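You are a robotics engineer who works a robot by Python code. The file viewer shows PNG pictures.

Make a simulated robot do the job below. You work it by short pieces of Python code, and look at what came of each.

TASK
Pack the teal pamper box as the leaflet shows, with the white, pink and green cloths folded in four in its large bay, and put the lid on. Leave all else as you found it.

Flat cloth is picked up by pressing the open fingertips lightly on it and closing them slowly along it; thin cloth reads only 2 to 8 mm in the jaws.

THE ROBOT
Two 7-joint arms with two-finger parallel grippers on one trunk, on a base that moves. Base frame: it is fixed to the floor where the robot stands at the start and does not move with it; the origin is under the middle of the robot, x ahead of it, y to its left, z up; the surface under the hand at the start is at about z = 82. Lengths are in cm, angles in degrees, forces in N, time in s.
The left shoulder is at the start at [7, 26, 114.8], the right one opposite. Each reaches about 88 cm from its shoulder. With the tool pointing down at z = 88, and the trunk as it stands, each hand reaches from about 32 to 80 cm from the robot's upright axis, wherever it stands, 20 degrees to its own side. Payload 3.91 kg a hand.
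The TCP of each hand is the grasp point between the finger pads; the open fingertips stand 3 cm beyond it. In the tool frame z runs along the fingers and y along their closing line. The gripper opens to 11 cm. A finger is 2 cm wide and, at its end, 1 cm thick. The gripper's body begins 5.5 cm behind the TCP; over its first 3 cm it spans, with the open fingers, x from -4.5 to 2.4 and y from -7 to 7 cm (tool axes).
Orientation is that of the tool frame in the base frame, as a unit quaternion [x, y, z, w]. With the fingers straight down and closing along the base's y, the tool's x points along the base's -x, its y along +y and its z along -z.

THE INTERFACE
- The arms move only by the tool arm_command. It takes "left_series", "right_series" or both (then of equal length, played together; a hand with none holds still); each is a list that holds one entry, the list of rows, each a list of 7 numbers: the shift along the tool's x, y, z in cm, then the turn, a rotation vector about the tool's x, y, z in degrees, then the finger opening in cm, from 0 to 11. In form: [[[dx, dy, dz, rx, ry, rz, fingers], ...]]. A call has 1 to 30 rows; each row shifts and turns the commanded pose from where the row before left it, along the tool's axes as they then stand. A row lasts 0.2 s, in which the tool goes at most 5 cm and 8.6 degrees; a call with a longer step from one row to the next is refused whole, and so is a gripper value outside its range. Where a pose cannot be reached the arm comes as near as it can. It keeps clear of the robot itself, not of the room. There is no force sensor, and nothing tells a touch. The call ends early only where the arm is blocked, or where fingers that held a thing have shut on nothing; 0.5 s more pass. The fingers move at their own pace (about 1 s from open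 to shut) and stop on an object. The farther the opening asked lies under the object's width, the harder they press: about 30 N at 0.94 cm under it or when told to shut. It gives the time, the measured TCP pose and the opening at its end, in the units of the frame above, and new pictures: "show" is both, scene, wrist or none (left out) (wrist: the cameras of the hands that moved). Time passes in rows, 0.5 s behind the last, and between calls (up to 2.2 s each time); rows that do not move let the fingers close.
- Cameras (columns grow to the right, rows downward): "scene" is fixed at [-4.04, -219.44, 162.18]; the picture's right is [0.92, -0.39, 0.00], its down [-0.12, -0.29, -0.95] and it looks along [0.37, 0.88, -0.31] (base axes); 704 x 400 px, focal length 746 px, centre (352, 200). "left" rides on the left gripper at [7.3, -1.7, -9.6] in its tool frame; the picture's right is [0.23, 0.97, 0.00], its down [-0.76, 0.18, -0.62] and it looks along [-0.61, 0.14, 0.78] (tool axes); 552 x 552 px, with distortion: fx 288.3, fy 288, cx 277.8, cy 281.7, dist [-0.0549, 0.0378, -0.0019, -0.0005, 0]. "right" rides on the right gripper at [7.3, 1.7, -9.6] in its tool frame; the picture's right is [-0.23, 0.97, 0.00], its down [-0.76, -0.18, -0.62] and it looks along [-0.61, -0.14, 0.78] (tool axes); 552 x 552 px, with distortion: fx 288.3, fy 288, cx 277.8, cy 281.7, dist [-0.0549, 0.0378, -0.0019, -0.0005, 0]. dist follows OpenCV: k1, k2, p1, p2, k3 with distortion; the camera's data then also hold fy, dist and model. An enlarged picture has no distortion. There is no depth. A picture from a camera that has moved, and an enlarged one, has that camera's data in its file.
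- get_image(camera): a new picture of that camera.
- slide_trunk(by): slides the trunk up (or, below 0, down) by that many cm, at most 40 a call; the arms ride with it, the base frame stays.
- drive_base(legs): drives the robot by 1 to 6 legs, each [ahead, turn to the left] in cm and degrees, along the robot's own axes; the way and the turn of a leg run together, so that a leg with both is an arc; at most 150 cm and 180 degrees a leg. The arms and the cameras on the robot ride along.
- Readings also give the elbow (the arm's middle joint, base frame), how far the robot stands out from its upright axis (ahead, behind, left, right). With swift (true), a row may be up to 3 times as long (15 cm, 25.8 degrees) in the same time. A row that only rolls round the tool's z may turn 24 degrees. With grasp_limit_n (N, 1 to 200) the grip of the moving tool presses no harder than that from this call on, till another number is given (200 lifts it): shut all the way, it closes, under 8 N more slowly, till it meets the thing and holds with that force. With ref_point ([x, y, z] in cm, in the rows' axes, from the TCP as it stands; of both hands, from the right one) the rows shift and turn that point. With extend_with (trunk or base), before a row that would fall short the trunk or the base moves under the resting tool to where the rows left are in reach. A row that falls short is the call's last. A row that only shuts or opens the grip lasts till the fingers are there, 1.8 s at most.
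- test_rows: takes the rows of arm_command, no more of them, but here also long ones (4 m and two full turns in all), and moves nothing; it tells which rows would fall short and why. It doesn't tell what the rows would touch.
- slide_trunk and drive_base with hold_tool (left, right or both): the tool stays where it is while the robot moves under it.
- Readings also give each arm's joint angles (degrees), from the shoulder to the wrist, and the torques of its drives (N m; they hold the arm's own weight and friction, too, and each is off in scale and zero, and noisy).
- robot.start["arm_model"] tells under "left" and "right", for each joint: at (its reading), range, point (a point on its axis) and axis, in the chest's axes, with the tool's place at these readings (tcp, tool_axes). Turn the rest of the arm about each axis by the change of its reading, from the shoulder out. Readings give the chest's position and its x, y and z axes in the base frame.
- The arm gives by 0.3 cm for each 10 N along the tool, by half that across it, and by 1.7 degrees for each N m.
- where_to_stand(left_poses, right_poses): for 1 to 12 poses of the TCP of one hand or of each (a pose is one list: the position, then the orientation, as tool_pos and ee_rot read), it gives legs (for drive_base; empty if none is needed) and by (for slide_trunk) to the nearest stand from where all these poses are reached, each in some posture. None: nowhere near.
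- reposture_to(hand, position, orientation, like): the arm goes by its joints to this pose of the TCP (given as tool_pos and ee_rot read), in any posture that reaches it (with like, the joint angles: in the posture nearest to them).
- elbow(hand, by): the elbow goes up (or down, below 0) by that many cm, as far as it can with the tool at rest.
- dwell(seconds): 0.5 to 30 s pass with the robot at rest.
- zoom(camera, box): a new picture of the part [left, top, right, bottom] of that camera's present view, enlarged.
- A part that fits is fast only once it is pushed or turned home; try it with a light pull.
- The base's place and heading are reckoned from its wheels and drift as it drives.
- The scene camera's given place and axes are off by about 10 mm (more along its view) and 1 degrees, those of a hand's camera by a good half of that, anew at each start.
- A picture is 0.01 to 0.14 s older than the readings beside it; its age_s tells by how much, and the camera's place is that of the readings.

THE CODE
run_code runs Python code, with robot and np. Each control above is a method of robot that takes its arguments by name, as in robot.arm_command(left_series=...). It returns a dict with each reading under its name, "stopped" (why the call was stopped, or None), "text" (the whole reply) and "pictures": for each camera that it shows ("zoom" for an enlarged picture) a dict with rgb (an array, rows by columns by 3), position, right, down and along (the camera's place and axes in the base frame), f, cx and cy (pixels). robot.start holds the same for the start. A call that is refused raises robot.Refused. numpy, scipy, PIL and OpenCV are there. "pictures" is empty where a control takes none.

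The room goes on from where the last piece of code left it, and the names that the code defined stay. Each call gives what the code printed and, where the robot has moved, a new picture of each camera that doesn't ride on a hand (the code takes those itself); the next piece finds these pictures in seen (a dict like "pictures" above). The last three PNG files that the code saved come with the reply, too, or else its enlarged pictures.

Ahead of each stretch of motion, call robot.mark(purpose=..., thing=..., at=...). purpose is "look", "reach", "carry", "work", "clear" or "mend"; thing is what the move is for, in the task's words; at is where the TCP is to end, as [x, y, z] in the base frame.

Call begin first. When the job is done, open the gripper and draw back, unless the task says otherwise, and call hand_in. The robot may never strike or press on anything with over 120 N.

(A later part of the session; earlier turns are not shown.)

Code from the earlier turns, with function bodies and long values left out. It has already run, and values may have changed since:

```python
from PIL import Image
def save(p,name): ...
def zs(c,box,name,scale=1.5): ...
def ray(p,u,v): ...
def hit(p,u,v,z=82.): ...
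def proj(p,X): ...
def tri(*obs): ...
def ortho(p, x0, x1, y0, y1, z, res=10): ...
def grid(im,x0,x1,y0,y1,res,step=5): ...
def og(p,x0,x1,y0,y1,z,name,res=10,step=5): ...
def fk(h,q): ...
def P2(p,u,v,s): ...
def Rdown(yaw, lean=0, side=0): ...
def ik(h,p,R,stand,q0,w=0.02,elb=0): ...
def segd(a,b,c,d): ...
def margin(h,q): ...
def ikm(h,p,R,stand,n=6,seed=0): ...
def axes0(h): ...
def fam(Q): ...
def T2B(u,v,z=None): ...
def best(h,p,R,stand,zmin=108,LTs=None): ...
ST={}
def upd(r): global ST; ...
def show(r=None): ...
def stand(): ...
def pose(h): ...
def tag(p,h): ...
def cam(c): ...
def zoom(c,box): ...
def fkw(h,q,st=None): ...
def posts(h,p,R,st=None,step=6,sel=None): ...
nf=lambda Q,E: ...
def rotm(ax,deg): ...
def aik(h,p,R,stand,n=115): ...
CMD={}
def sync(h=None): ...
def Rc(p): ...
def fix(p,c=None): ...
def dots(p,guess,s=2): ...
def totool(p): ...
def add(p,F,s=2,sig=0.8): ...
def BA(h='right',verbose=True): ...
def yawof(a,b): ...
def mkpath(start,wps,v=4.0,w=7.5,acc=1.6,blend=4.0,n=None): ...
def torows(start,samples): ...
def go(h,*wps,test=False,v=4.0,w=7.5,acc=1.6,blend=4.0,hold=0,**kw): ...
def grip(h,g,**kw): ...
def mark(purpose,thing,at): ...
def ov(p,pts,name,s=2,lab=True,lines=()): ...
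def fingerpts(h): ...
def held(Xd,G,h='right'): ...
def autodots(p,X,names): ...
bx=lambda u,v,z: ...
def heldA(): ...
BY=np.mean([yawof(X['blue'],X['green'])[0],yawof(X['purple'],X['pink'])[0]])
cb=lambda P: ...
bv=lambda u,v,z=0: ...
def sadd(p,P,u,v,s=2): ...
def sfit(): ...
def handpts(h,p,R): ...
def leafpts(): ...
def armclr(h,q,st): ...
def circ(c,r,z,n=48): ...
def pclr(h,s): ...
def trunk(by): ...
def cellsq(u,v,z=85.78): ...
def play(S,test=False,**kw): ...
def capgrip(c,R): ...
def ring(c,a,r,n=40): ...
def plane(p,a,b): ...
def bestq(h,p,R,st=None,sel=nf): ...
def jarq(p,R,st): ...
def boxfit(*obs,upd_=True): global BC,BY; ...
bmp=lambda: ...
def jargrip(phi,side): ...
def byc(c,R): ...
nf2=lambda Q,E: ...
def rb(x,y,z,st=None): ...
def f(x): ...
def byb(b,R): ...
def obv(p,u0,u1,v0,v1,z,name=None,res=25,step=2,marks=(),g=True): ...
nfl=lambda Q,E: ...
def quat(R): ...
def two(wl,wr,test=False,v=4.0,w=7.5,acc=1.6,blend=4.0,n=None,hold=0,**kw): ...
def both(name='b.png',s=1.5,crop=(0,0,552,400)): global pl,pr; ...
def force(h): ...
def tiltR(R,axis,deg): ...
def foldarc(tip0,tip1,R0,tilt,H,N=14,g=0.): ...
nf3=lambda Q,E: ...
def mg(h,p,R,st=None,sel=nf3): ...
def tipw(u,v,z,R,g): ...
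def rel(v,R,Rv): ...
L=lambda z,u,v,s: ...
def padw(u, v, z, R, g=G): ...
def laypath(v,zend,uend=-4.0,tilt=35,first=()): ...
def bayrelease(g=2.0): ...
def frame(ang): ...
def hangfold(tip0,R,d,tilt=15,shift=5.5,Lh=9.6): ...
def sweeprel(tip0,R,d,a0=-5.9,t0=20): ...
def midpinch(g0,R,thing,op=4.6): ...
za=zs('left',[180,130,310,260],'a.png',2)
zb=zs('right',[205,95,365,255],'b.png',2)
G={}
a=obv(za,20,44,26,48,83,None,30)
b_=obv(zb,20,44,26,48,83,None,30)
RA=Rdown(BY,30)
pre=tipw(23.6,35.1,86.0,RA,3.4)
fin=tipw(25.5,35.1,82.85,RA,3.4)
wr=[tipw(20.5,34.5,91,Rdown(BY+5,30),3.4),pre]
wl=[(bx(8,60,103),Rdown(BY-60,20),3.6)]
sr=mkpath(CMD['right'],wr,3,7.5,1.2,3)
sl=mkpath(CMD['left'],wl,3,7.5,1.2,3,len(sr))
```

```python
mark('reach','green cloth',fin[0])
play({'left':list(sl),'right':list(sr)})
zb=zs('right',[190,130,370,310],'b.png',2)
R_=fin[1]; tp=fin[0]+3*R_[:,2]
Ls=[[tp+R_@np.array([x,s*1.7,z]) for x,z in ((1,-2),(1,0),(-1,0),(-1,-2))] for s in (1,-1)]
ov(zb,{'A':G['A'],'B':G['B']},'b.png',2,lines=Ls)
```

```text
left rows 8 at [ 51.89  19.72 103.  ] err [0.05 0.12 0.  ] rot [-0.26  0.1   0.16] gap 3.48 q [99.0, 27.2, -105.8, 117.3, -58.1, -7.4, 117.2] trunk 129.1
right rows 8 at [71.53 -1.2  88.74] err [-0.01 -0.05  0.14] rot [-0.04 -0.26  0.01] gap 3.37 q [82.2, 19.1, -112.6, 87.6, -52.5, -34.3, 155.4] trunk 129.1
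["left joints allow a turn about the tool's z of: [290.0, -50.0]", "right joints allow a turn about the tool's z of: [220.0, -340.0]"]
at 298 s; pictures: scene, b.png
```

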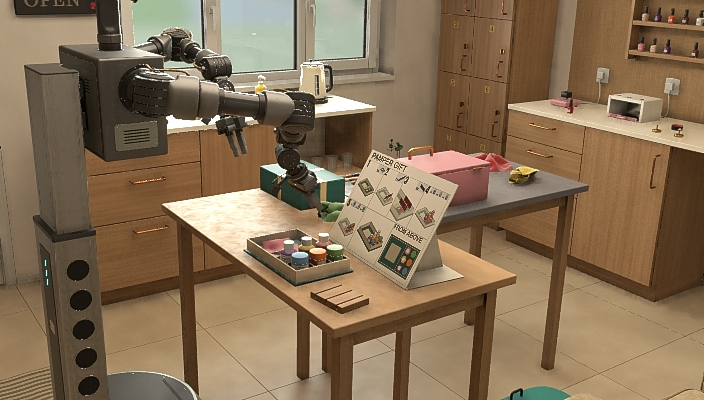

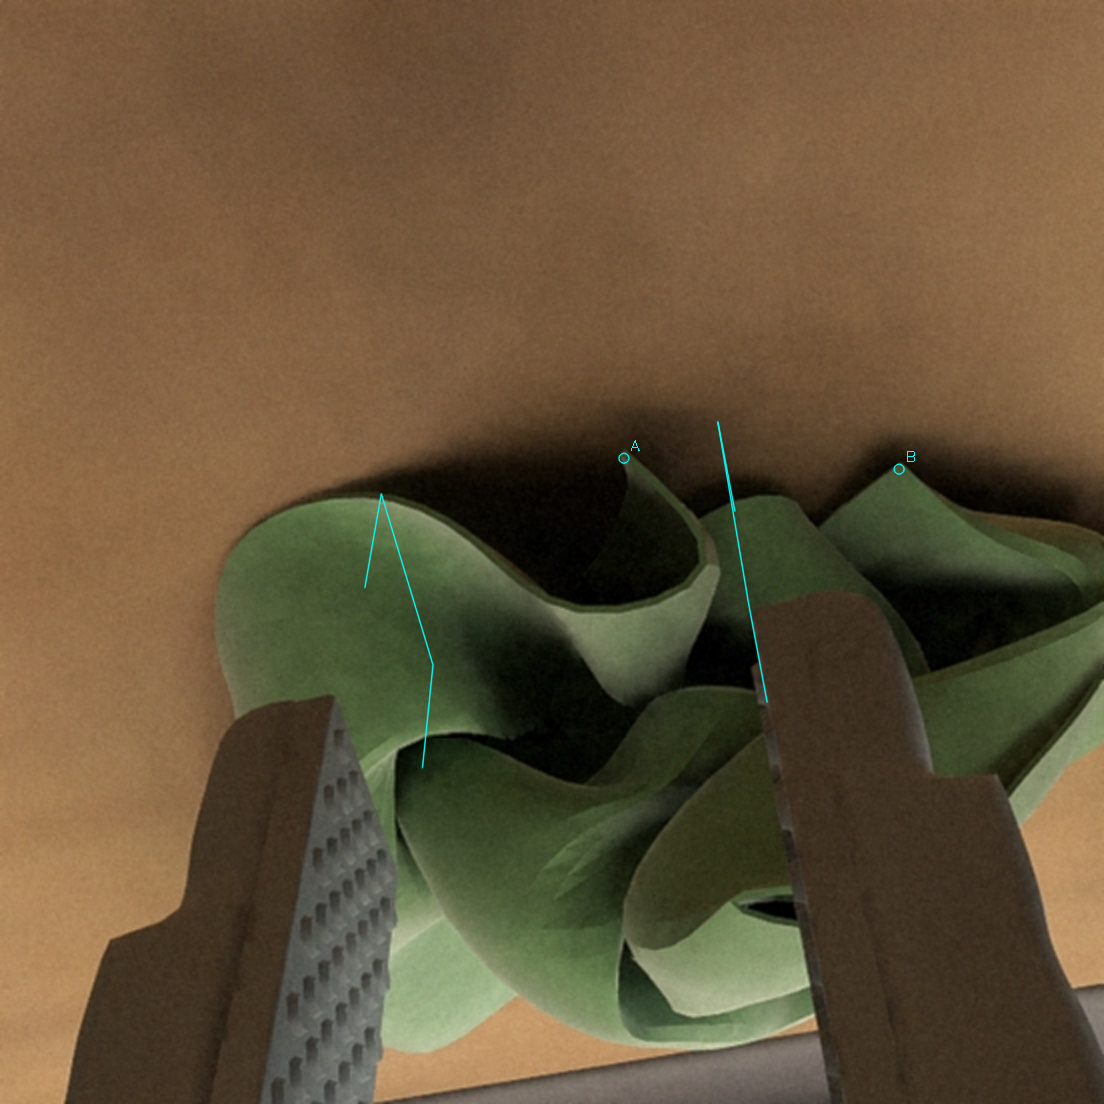

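```python
fin=tipw(25.5,35.15,82.95,RA,3.4)
go('right',fin,v=1.5,acc=.7)
mark('work','green cloth',fin[0])
play({'right':[(fin[0]+bv(0,dv,0),RA,g) for dv,g in ((.1,2.7),(.2,2.0),(.3,1.3),(.35,.6),(.35,0),(.35,0))]})
zb=zs('right',[190,130,370,310],'b.png',2)
zc=zs('scene',[295,192,355,226],'c.png',1.5)
```

```text
right rows 5 at [73.39 -0.7  85.67] err [ 0.01 -0.06  0.12] rot [-0.08 -0.16  0.12] gap 3.37 q [78.9, 17.2, -113.4, 79.2, -46.8, -32.3, 148.8] trunk 129.1
["right joints allow a turn about the tool's z of: [200.0, -340.0]"]
right rows 6 at [73.29 -0.33 85.68] err [-0.   -0.03  0.13] rot [ 0.1  -0.24 -0.08] gap 0.2 q [78.7, 16.8, -113.0, 79.0, -47.1, -32.6, 149.2] trunk 129.1
["right joints allow a turn about the tool's z of: [200.0, -340.0]"]
at 302 s; pictures: scene, b.png, c.png
```

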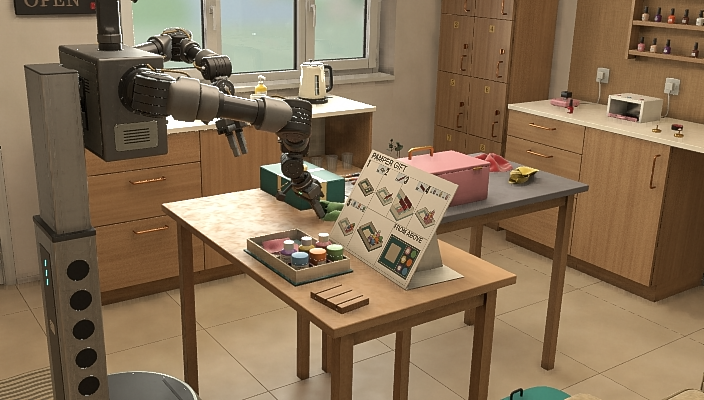

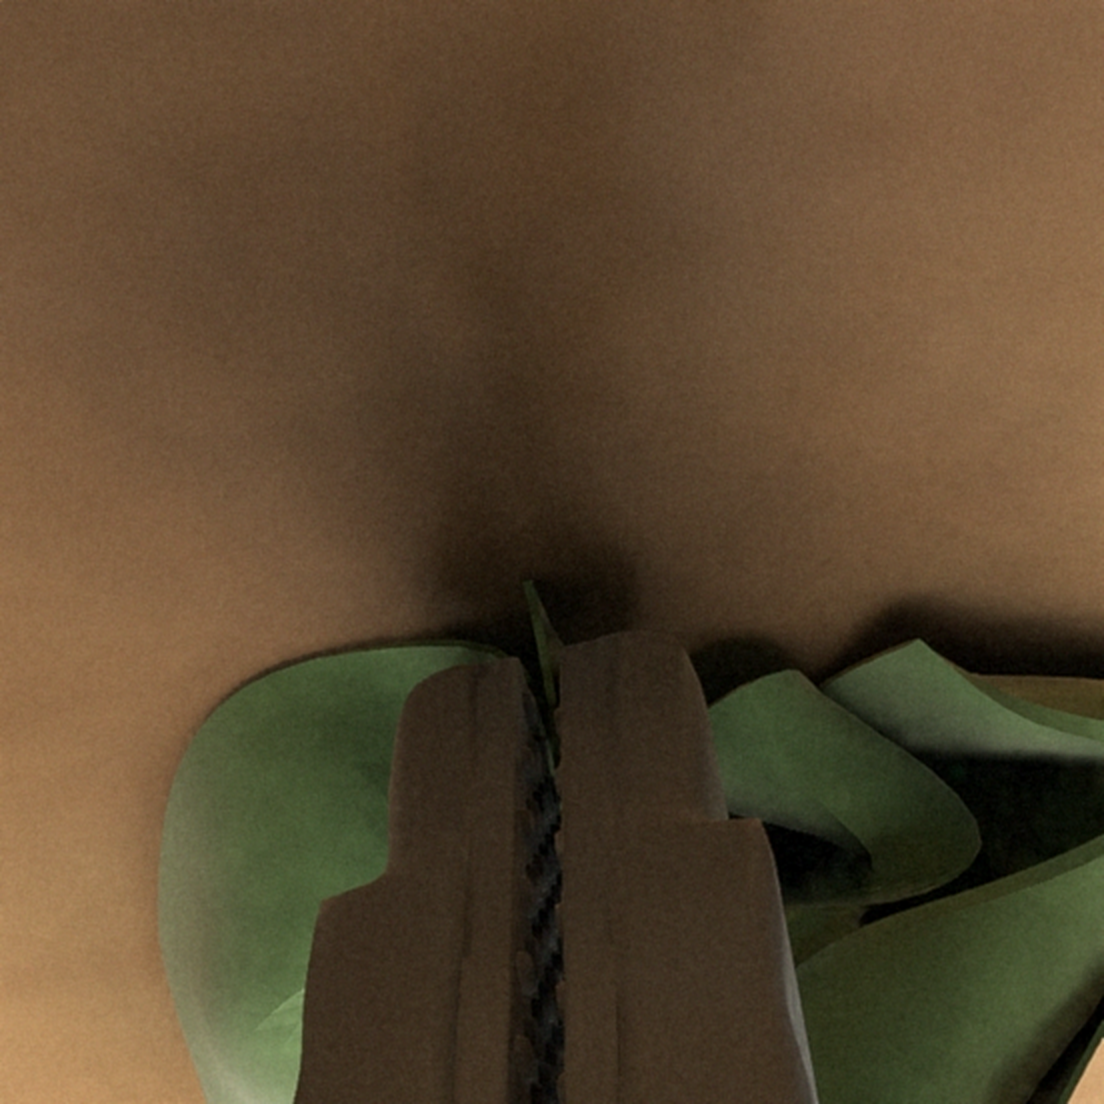

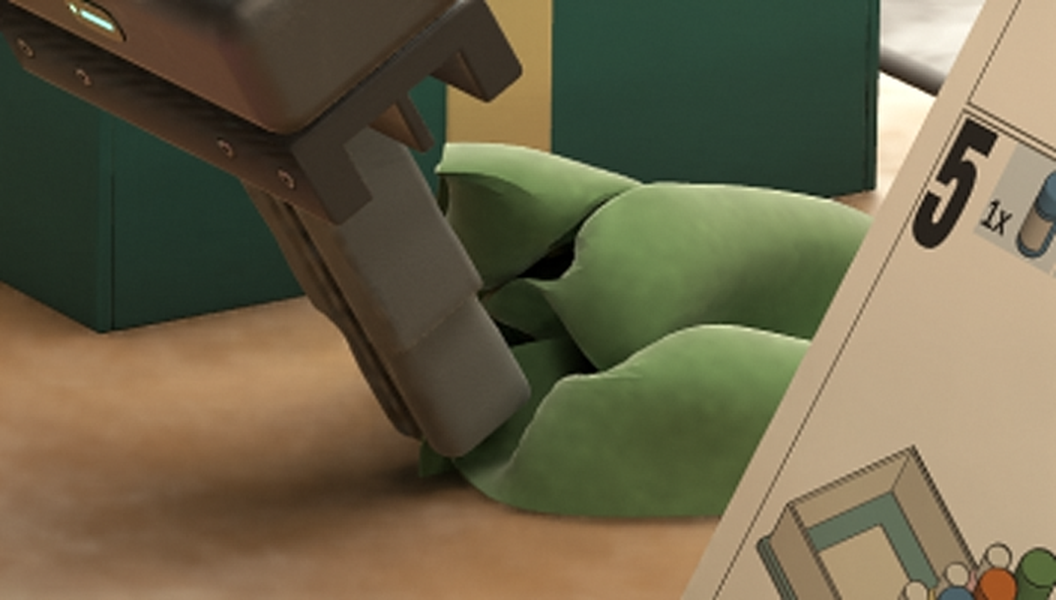

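```python
wps=[tipw(22,35.5,88,RA,0),tipw(15,36,102,Rdown(BY+40,30),0),tipw(9,38,116,Rdown(BY+80,35),0)]
print([mg('right',*w[:2]) for w in wps], pclr('right',mkpath(CMD['right'],wps)))
go('right',*wps,test=True,v=3,acc=1)
```

```text
[17, 26, 24] 12.005513629777978
16 every row is in reach
at 302 s; pictures: scene
```

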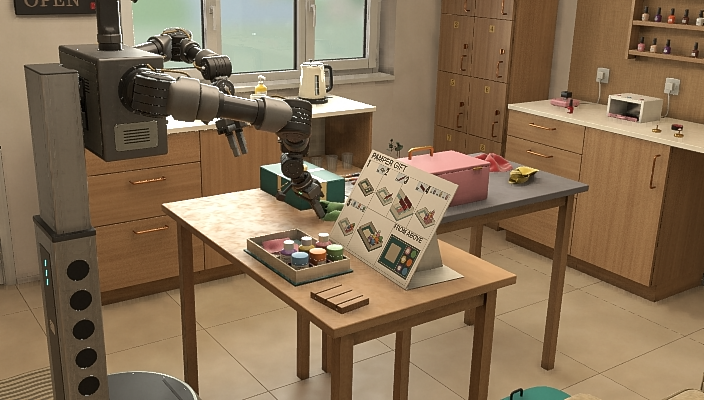

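```python
mark('work','green cloth',wps[-1][0])
go('right',*wps,v=3,acc=1)
both(crop=(0,0,552,400))
zc=zs('scene',[210,115,410,240],'c.png',1.8)
```

```text
right rows 16 at [ 58.1   -3.3  118.55] err [-0.15 -0.08  0.09] rot [ 0.16 -0.31 -0.04] gap 0.18 q [112.0, 44.0, -98.2, 120.0, -51.8, 15.8, 97.1] trunk 129.14
["right joints allow a turn about the tool's z of: [70.0, -270.0]"]
at 306 s; pictures: scene, b.png, c.png
```

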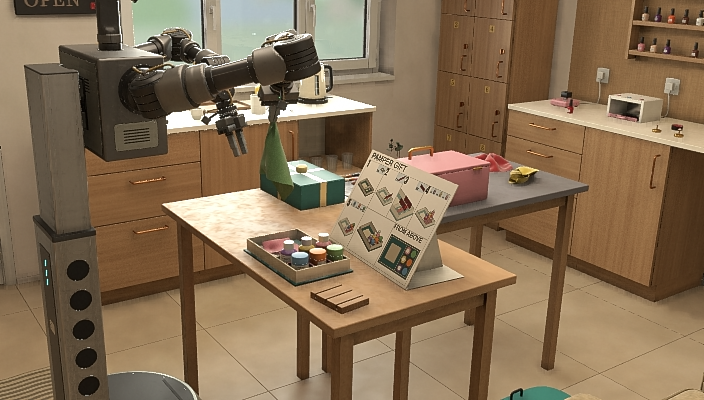

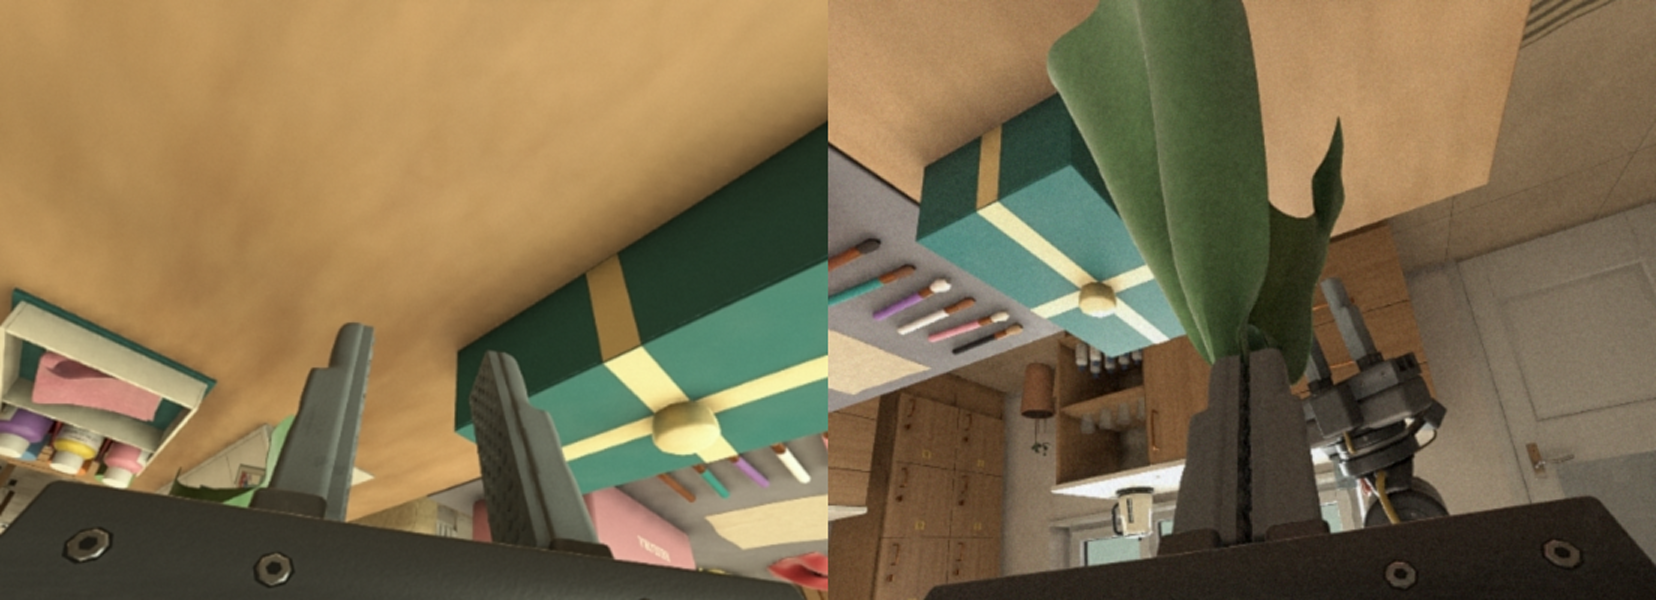

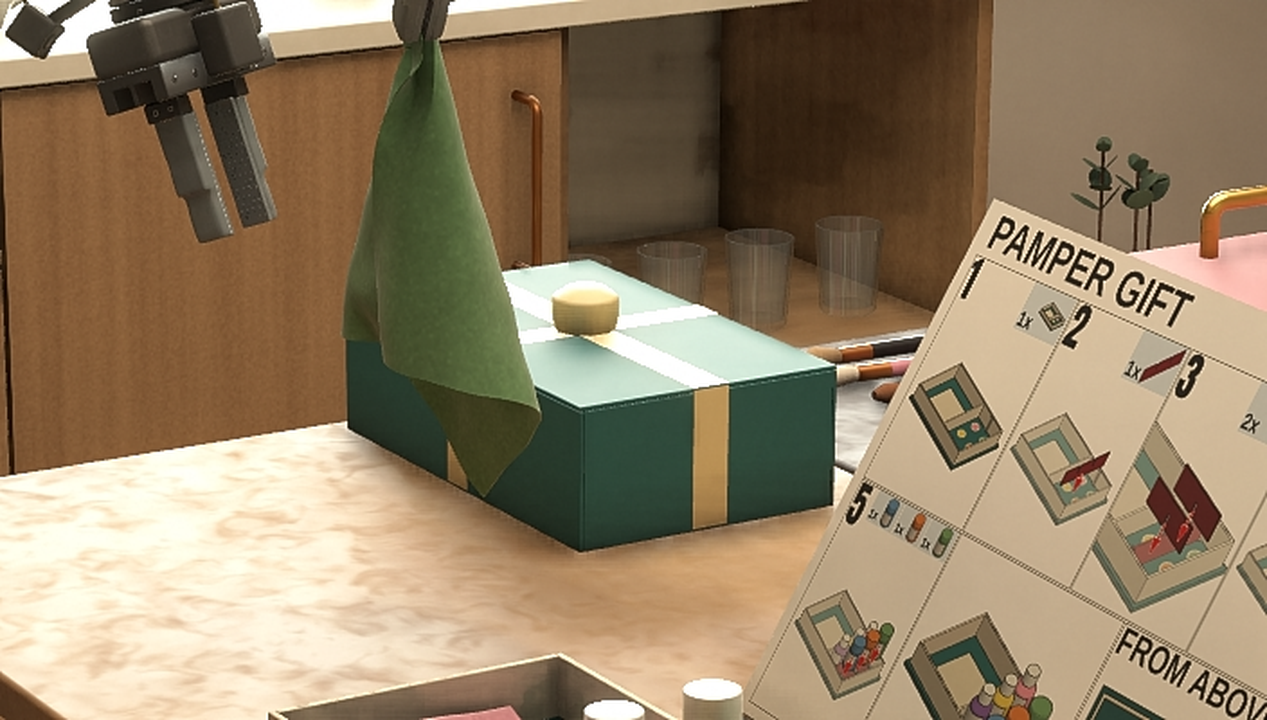

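```python
za=zs('left',[80,240,230,390],'a.png',1.6); zb=zs('right',[200,30,420,250],'b.png',2)
zc=zs('scene',[225,115,335,200],'c.png',1.8)
```

```text
at 309 s; pictures: a.png, b.png, c.png
```

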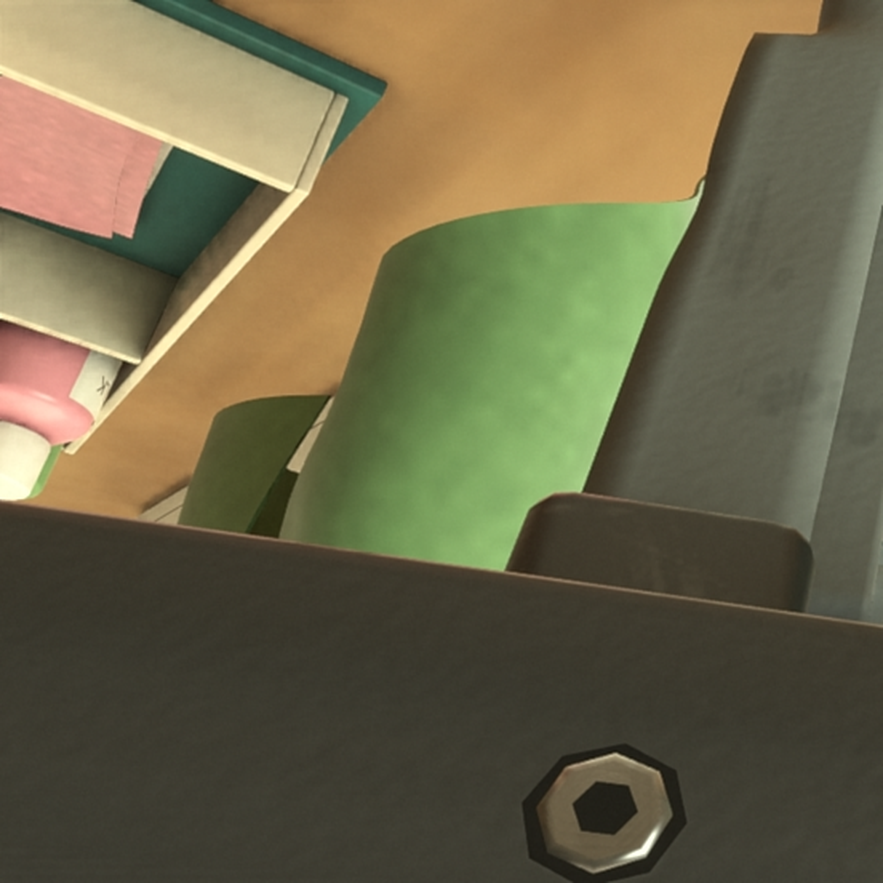

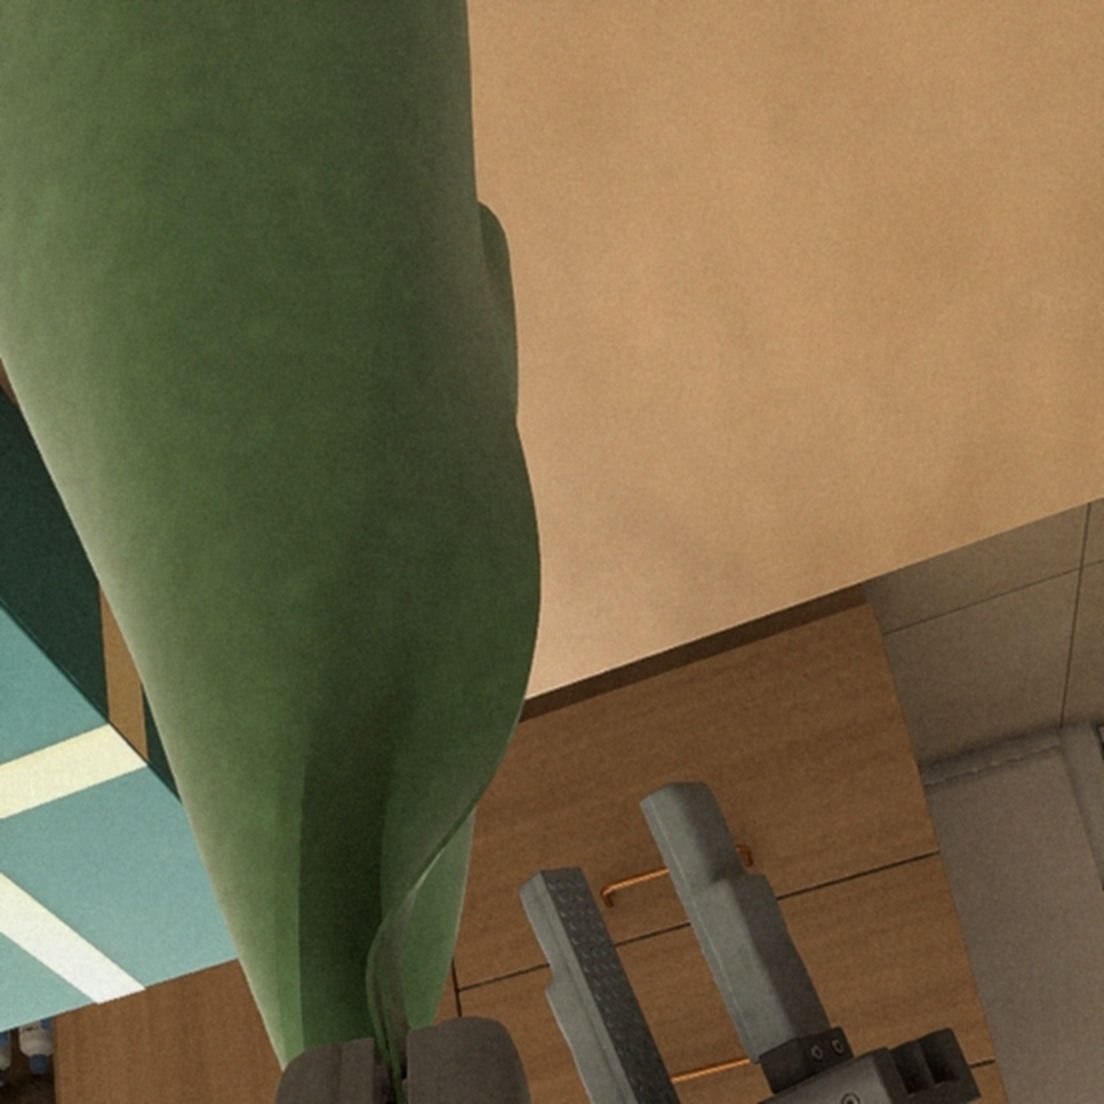

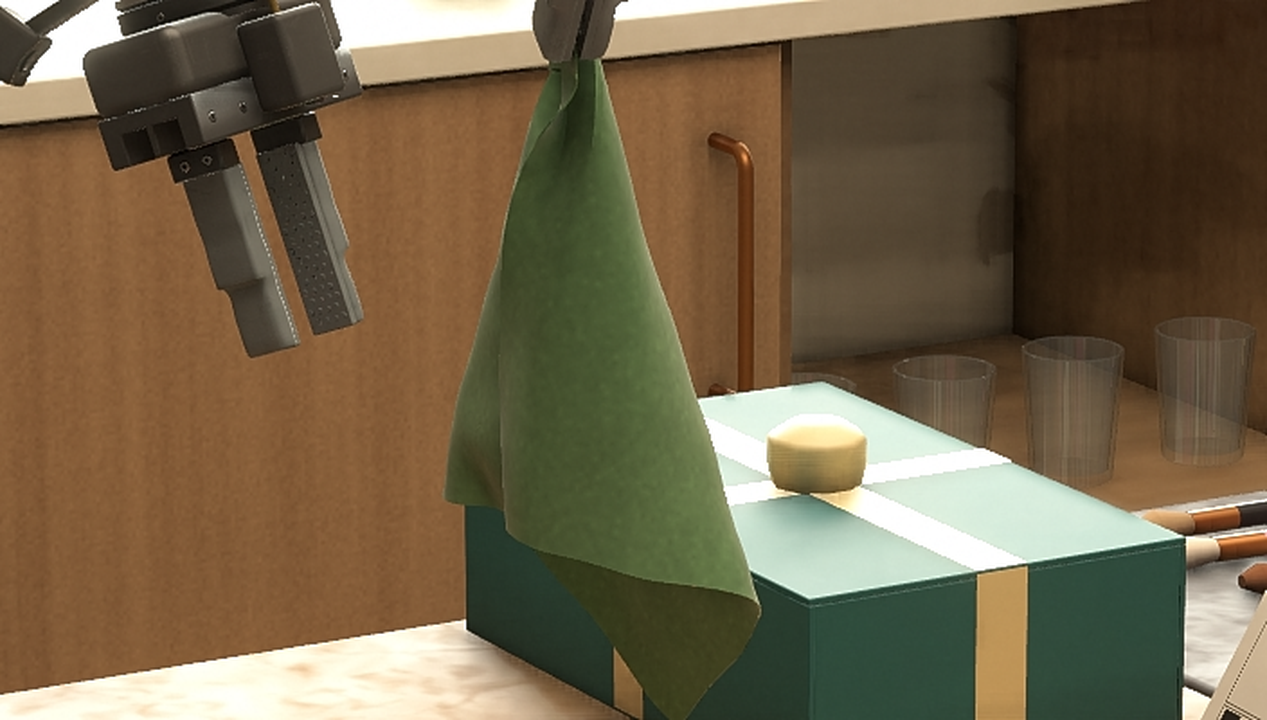

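```python
both(crop=(0,0,552,400))
zc=zs('scene',[210,115,370,215],'c.png',2)
```

```text
at 309 s; pictures: b.png, c.png
```

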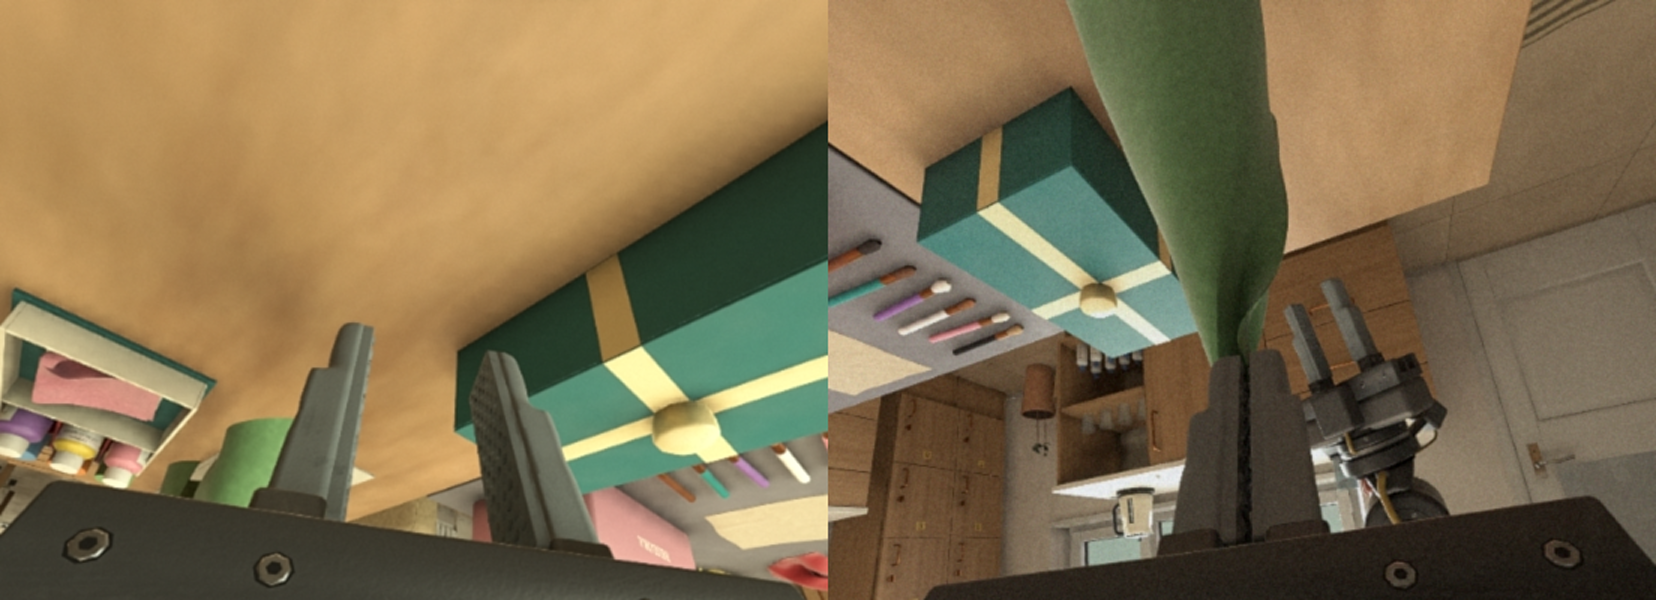

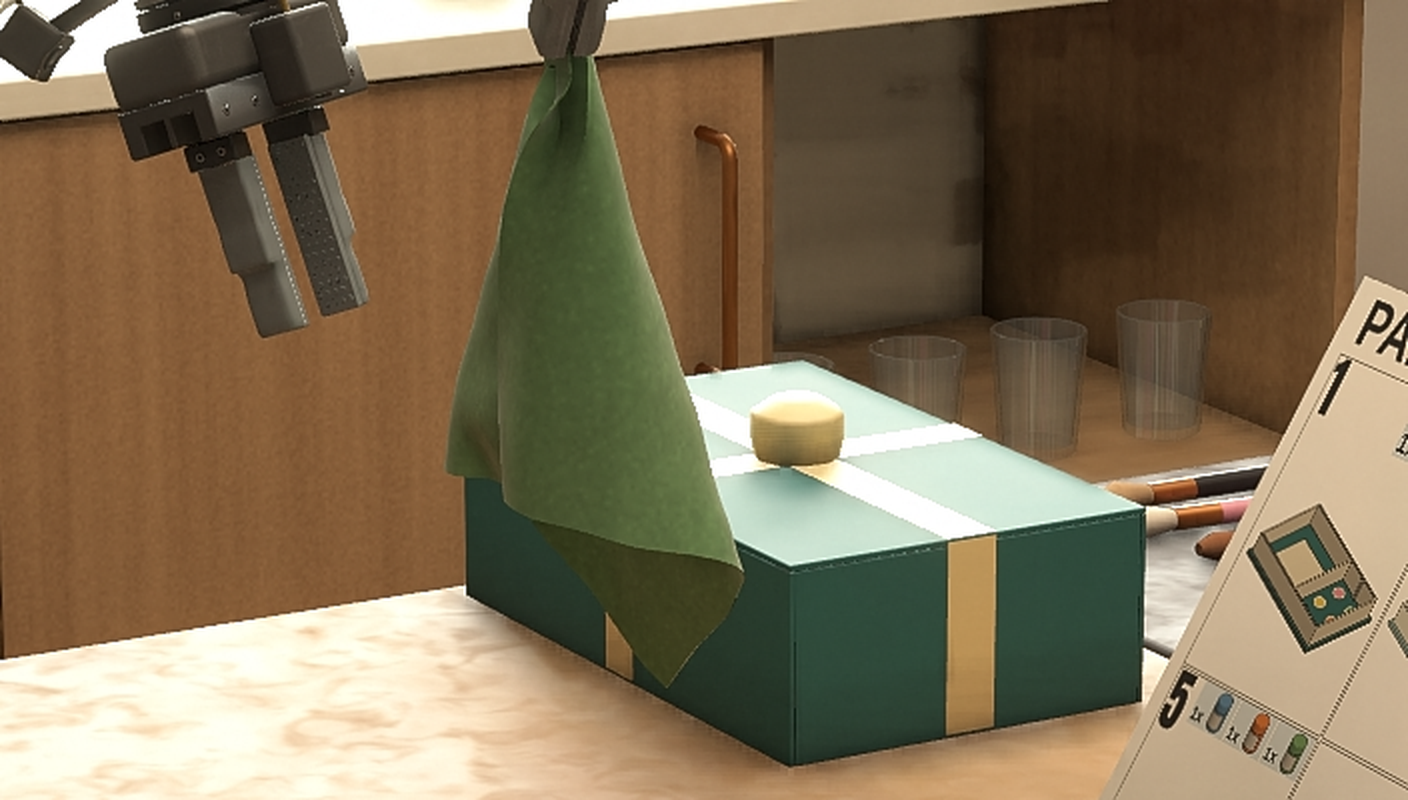

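```python
za=zs('left',[80,240,230,390],'a.png',1.6)
from scipy.optimize import least_squares
# re-fit the scene camera's small offset on known points (right fingertip, left fingertips, lid corners)
pR,RRn=pose('right'); pLh,RLn=pose('left')
known=[(pR+3*RRn[:,2],(570,55)),(bx(23.8,45.7,81.9),(793,766)),(bx(23.8,74.6,81.9),(467,596)),(bx(41.6,45.65,81.9),(1141,702)),(bx(23.8,45.7,90.7),(793,568))]
q=fix(zc); print([((proj(q,P)[0]+.5)*2-.5-uv).round(0).tolist() for P,uv in known])
off=np.mean([((proj(q,P)[0]+.5)*2-.5-uv) for P,uv in known],0); print(off)
S=lambda u,v:L(zc,u+off[0],v+off[1],2)
for nm,a,b in (('Lc',(385,255),(447,472)),('Rc',(215,412),(505,505))):
    X,e=tri(L(za,*a,1.6),S(*b)); G[nm]=X; print(nm,cb(X).round(2),e)
print(cb(pR+3*RRn[:,2]))
```

```text
[[-25.0, -24.0], [-25.0, -4.0], [-27.0, -5.0], [-27.0, -5.0], [-24.0, -5.0]]
[-25.51  -8.66]
Lc [ 6.42 43.99 97.73] [0.13, 0.13]
Rc [ 5.85 37.7  98.26] [0.21, 0.21]
[  8.85  37.97 116.1 ]
at 309 s; pictures: a.png
```

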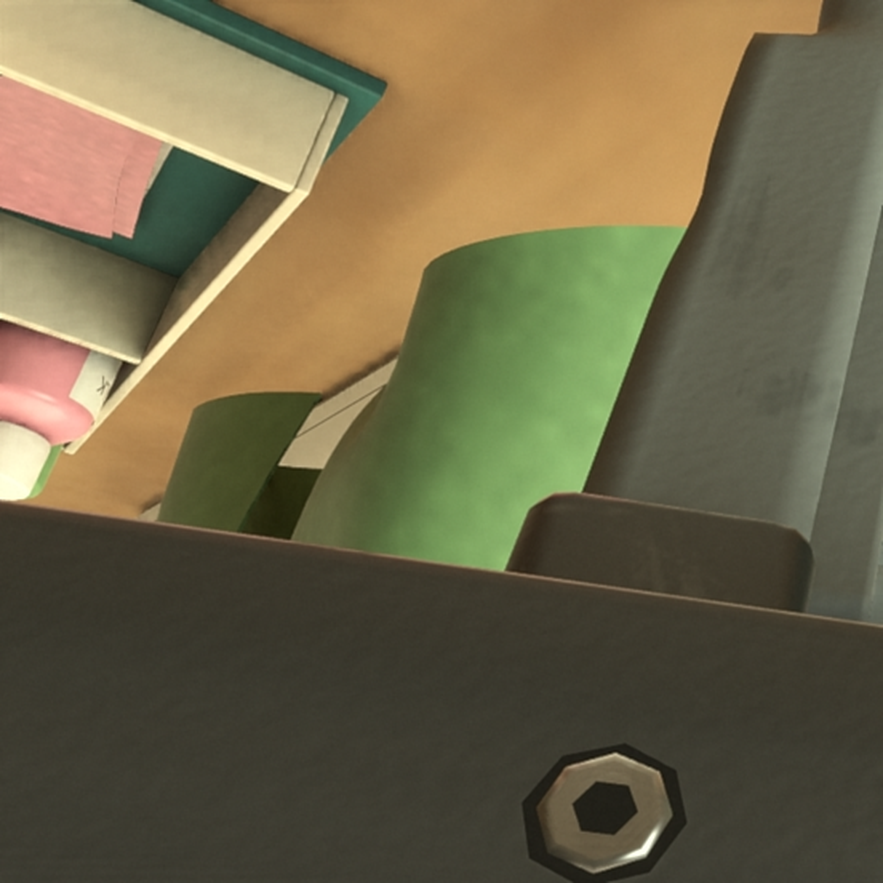

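```python
wr=[tipw(12,40,116,Rdown(BY+40,35),0)]
for y,l in ((-60,70),(-45,65),(-75,70),(-30,60),(-90,75)):
    print(y,l,bestq('left',bx(7.5,56,99),Rdown(BY+y,l),None,nf),bestq('left',bx(12,47,98),Rdown(BY+y,l),None,nf))
wl=[(bx(6.5,57,99.5),Rdown(BY-55,68),6)]
two(wl,wr,test=True,v=2,w=5)
```

```text
-60 70 (24, array([ 30.,  39., -52., 119., -27., -20.,  53.]), array([ 18.,  50., 103.])) (37, array([ 33.,  23., -52., 106., -29., -24.,  48.]), array([ 25.,  42., 100.]))
-45 65 (18, array([  74.,   36., -124.,  126.,   28.,  -44.,   65.]), array([ 31.,  52., 119.])) (32, array([ 34.,  21., -60., 112., -16., -46.,  51.]), array([ 25.,  41., 100.]))
-75 70 (32, array([ 34.,  37., -47., 111., -42.,  -2.,  50.]), array([ 20.,  50., 104.])) (45, array([ 44.,  26., -60.,  99., -34.,  -5.,  50.]), array([ 28.,  44., 105.]))
-30 60 (15, array([  76.,   28., -129.,  129.,   41.,  -67.,   65.]), array([ 35.,  48., 119.])) (30, array([ 36.,  17., -69., 114.,   5., -66.,  45.]), array([ 27.,  38., 100.]))
-90 75 (43, array([ 45.,  39., -61., 100., -39.,  20.,  45.]), array([ 24.,  51., 108.])) (50, array([ 63.,  27., -92.,  88., -13.,  22.,  57.]), array([ 34.,  46., 113.]))
11 every row is in reach
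at 309 s; pictures: scene
```

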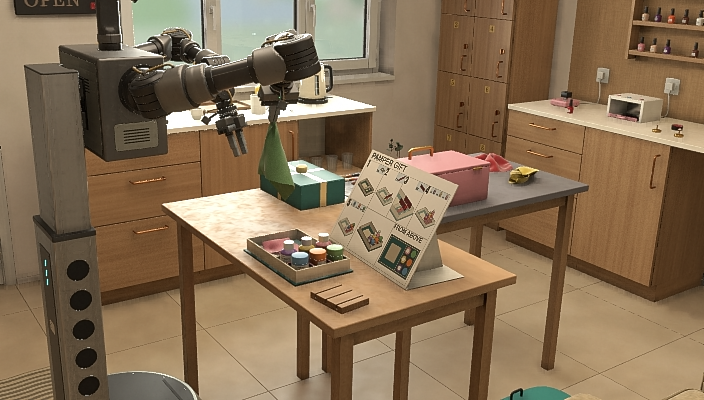

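```python
mark('reach','green cloth',bx(13,46,98))
two(wl,wr,v=2,w=5,acc=.6)
print(ST['left_elbow'])
```

```text
left rows 13 at [51.17 16.49 99.54] err [0.06 0.17 0.04] rot [ 0.01 -0.06 -0.09] gap 5.99 q [58.1, 46.4, -97.1, 124.6, 5.0, -27.5, 60.7] trunk 129.11
right rows 13 at [ 59.44  -0.3  118.48] err [-0.11 -0.07  0.02] rot [ 0.08 -0.2  -0.17] gap 0.2 q [116.3, 32.8, -99.7, 127.3, -61.2, -9.5, 147.6] trunk 129.11
["left joints allow a turn about the tool's z of: [230.0, -110.0]", "right joints allow a turn about the tool's z of: [20.0, -320.0]"]
[23.8, 54.8, 113.8]
at 313 s; pictures: scene
```

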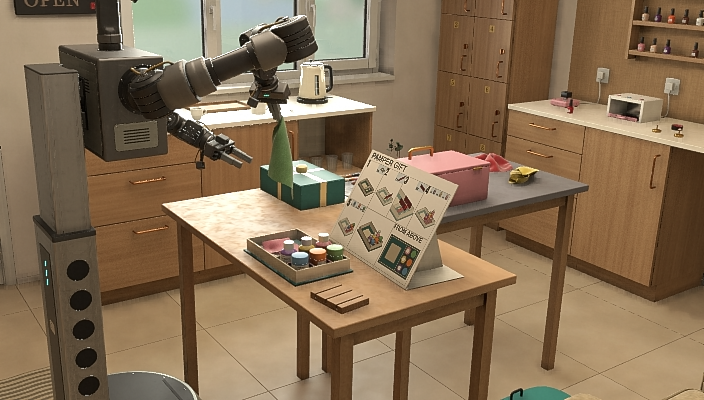

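```python
pl=cam('left'); Image.fromarray(pl['rgb'][::-1,::-1]).resize((1104,1104),Image.LANCZOS).crop((0,300,1104,1104)).save('b.png')
zc=zs('scene',[215,115,375,215],'c.png',2)
```

```text
at 313 s; pictures: b.png, c.png
```

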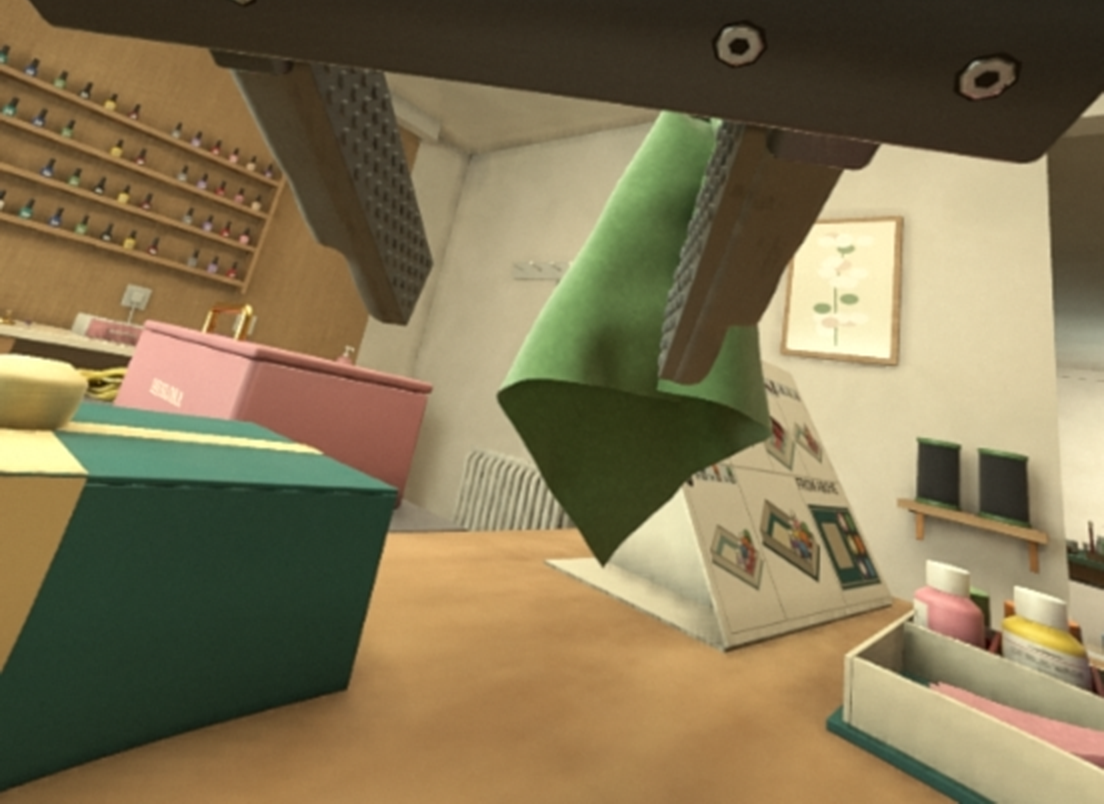

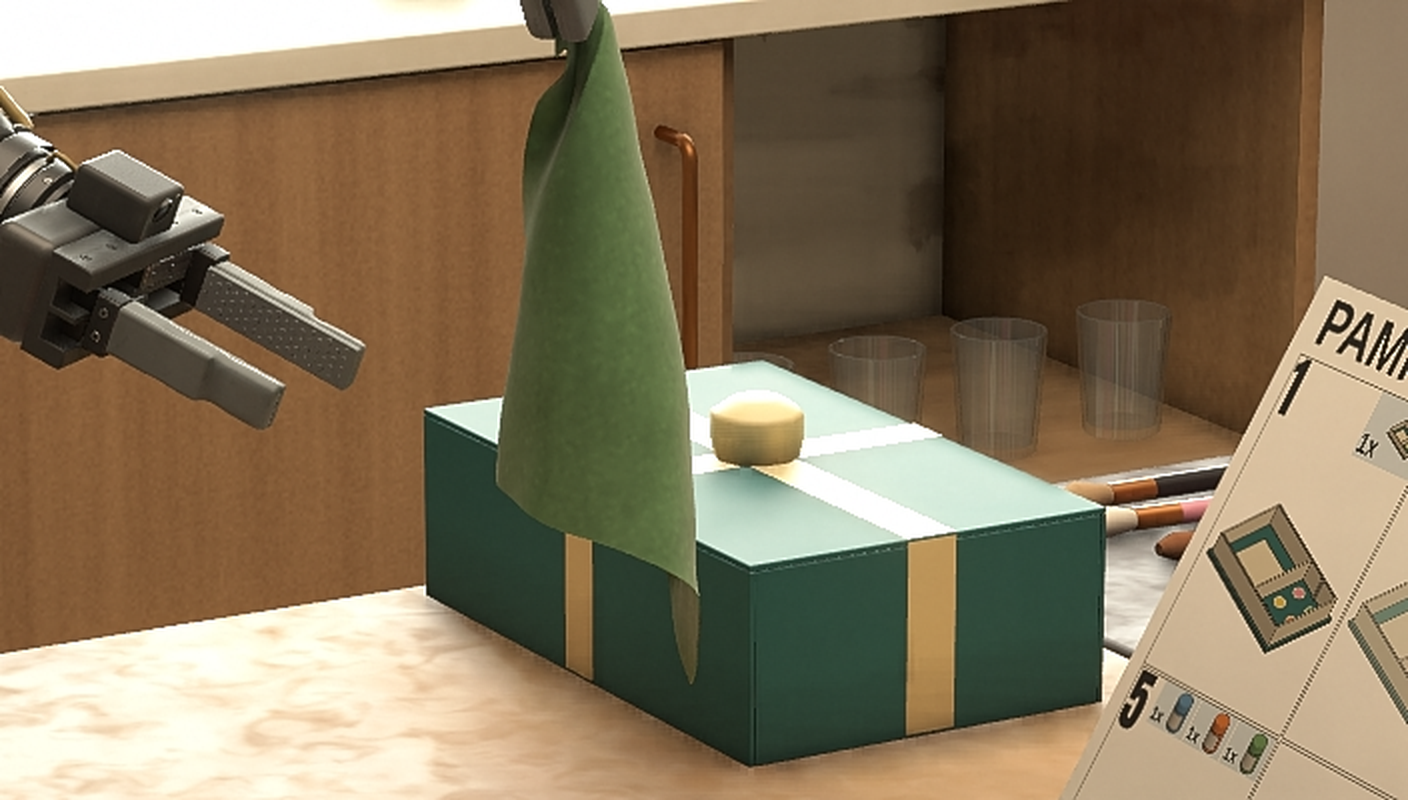

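```python
def zflip(c,box,name,s=2):
    z=zoom(c,box); im=z['rgb'][::-1,::-1]; Image.fromarray(im).resize((int(552*s),int(552*s)),Image.LANCZOS).save(name); return z
LF=lambda z,u,v,s=2:L(z,552*s-1-u,552*s-1-v,s)
za=zflip('left',[150,150,290,290],'a.png')
pr=cam('right'); Image.fromarray(pr['rgb']).resize((1104,1104),Image.LANCZOS).crop((0,0,1104,800)).save('b.png')
```

```text
at 313 s; pictures: a.png, b.png
```

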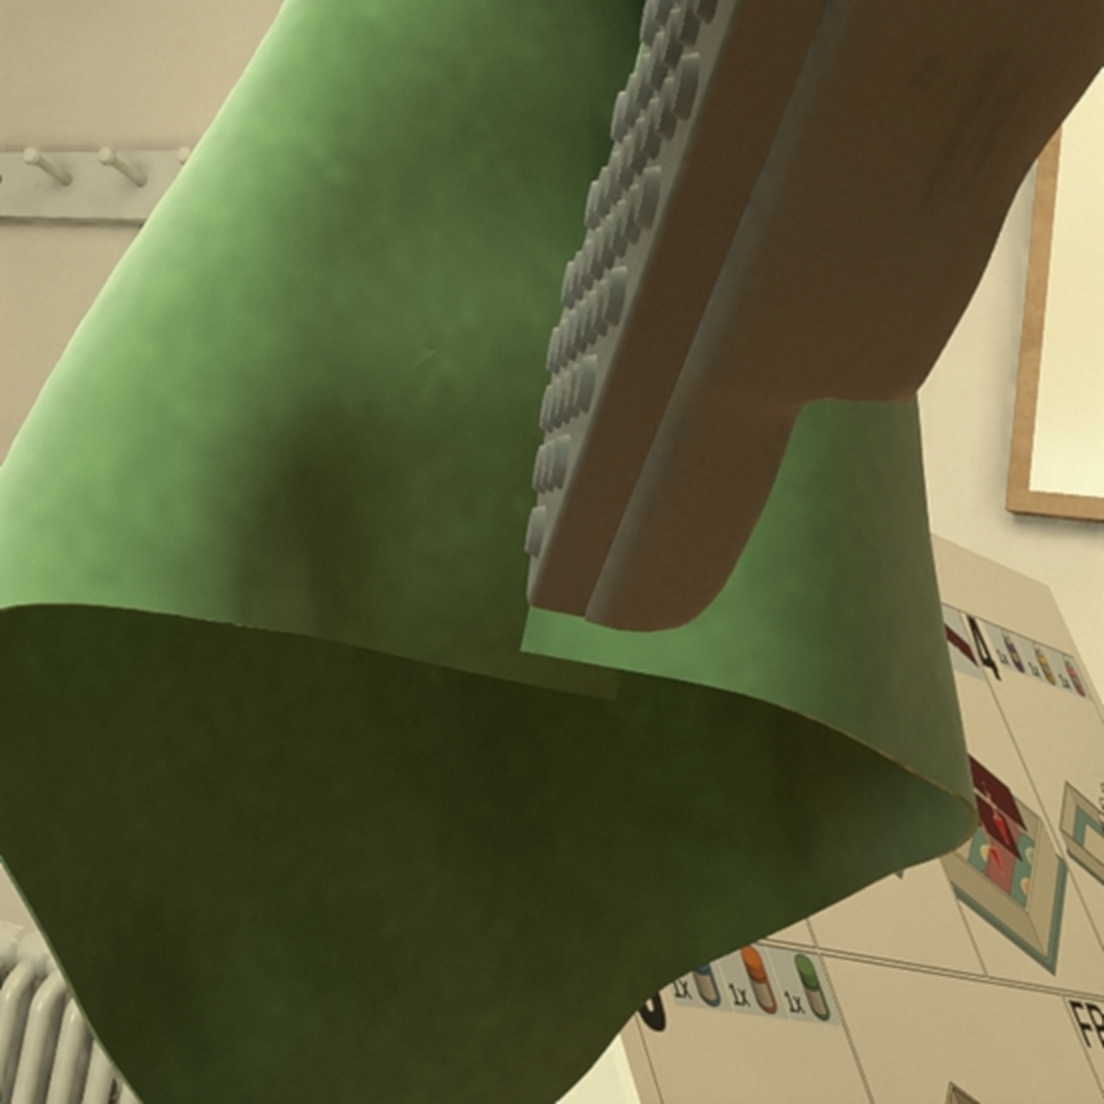

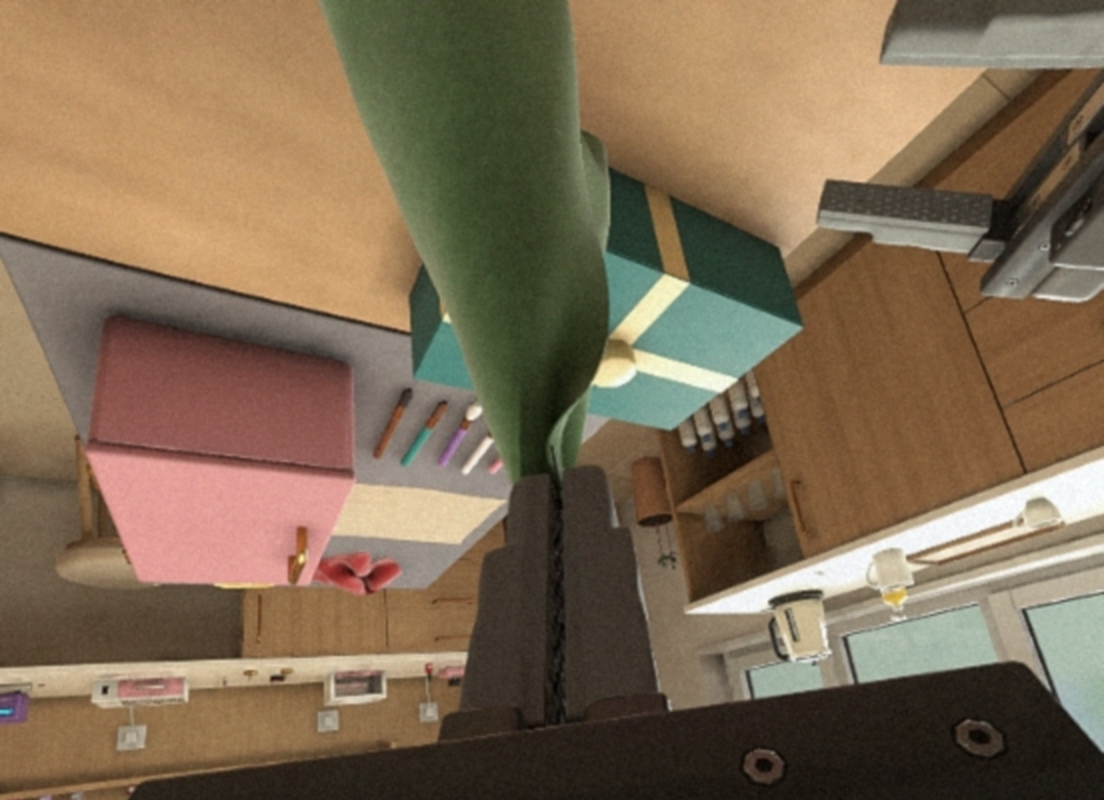

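```python
V1=dict(z=za,D=(521,651),B=(613,698),pose=pose('right'),lobeR=(975,815))
wr=[tipw(12,40,116,Rdown(BY+108,35),0)]
go('right',*wr,test=True,v=2,w=5.5,acc=.4)
mark('work','green cloth',wr[0][0])
go('right',*wr,v=2,w=5.5,acc=.4)
```

```text
18 every row is in reach
right rows 18 at [ 61.36  -0.37 118.51] err [-0.11 -0.07  0.05] rot [ 0.35 -0.27 -0.28] gap 0.18 q [111.9, 33.3, -104.0, 97.8, -53.2, 38.6, 62.4] trunk 129.15
["right joints allow a turn about the tool's z of: [120.0, -250.0]"]
at 317 s; pictures: scene
```

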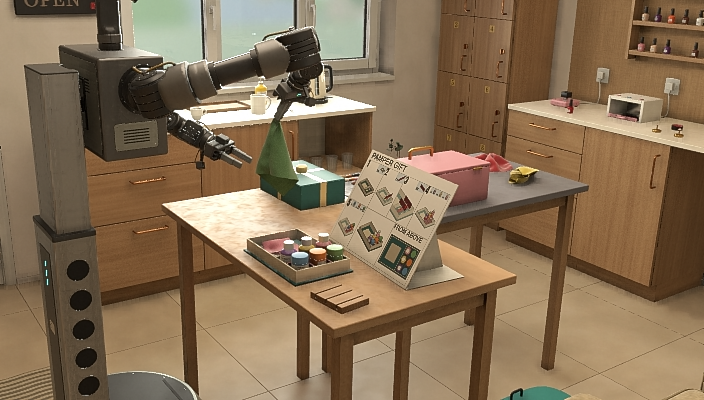

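```python
za=zflip('left',[150,150,310,310],'a.png')
zc=zs('scene',[215,115,375,215],'c.png',2)
pr=cam('right'); Image.fromarray(pr['rgb']).resize((1104,1104),Image.LANCZOS).crop((0,0,1104,800)).save('b.png')
```

```text
at 317 s; pictures: a.png, c.png, b.png
```

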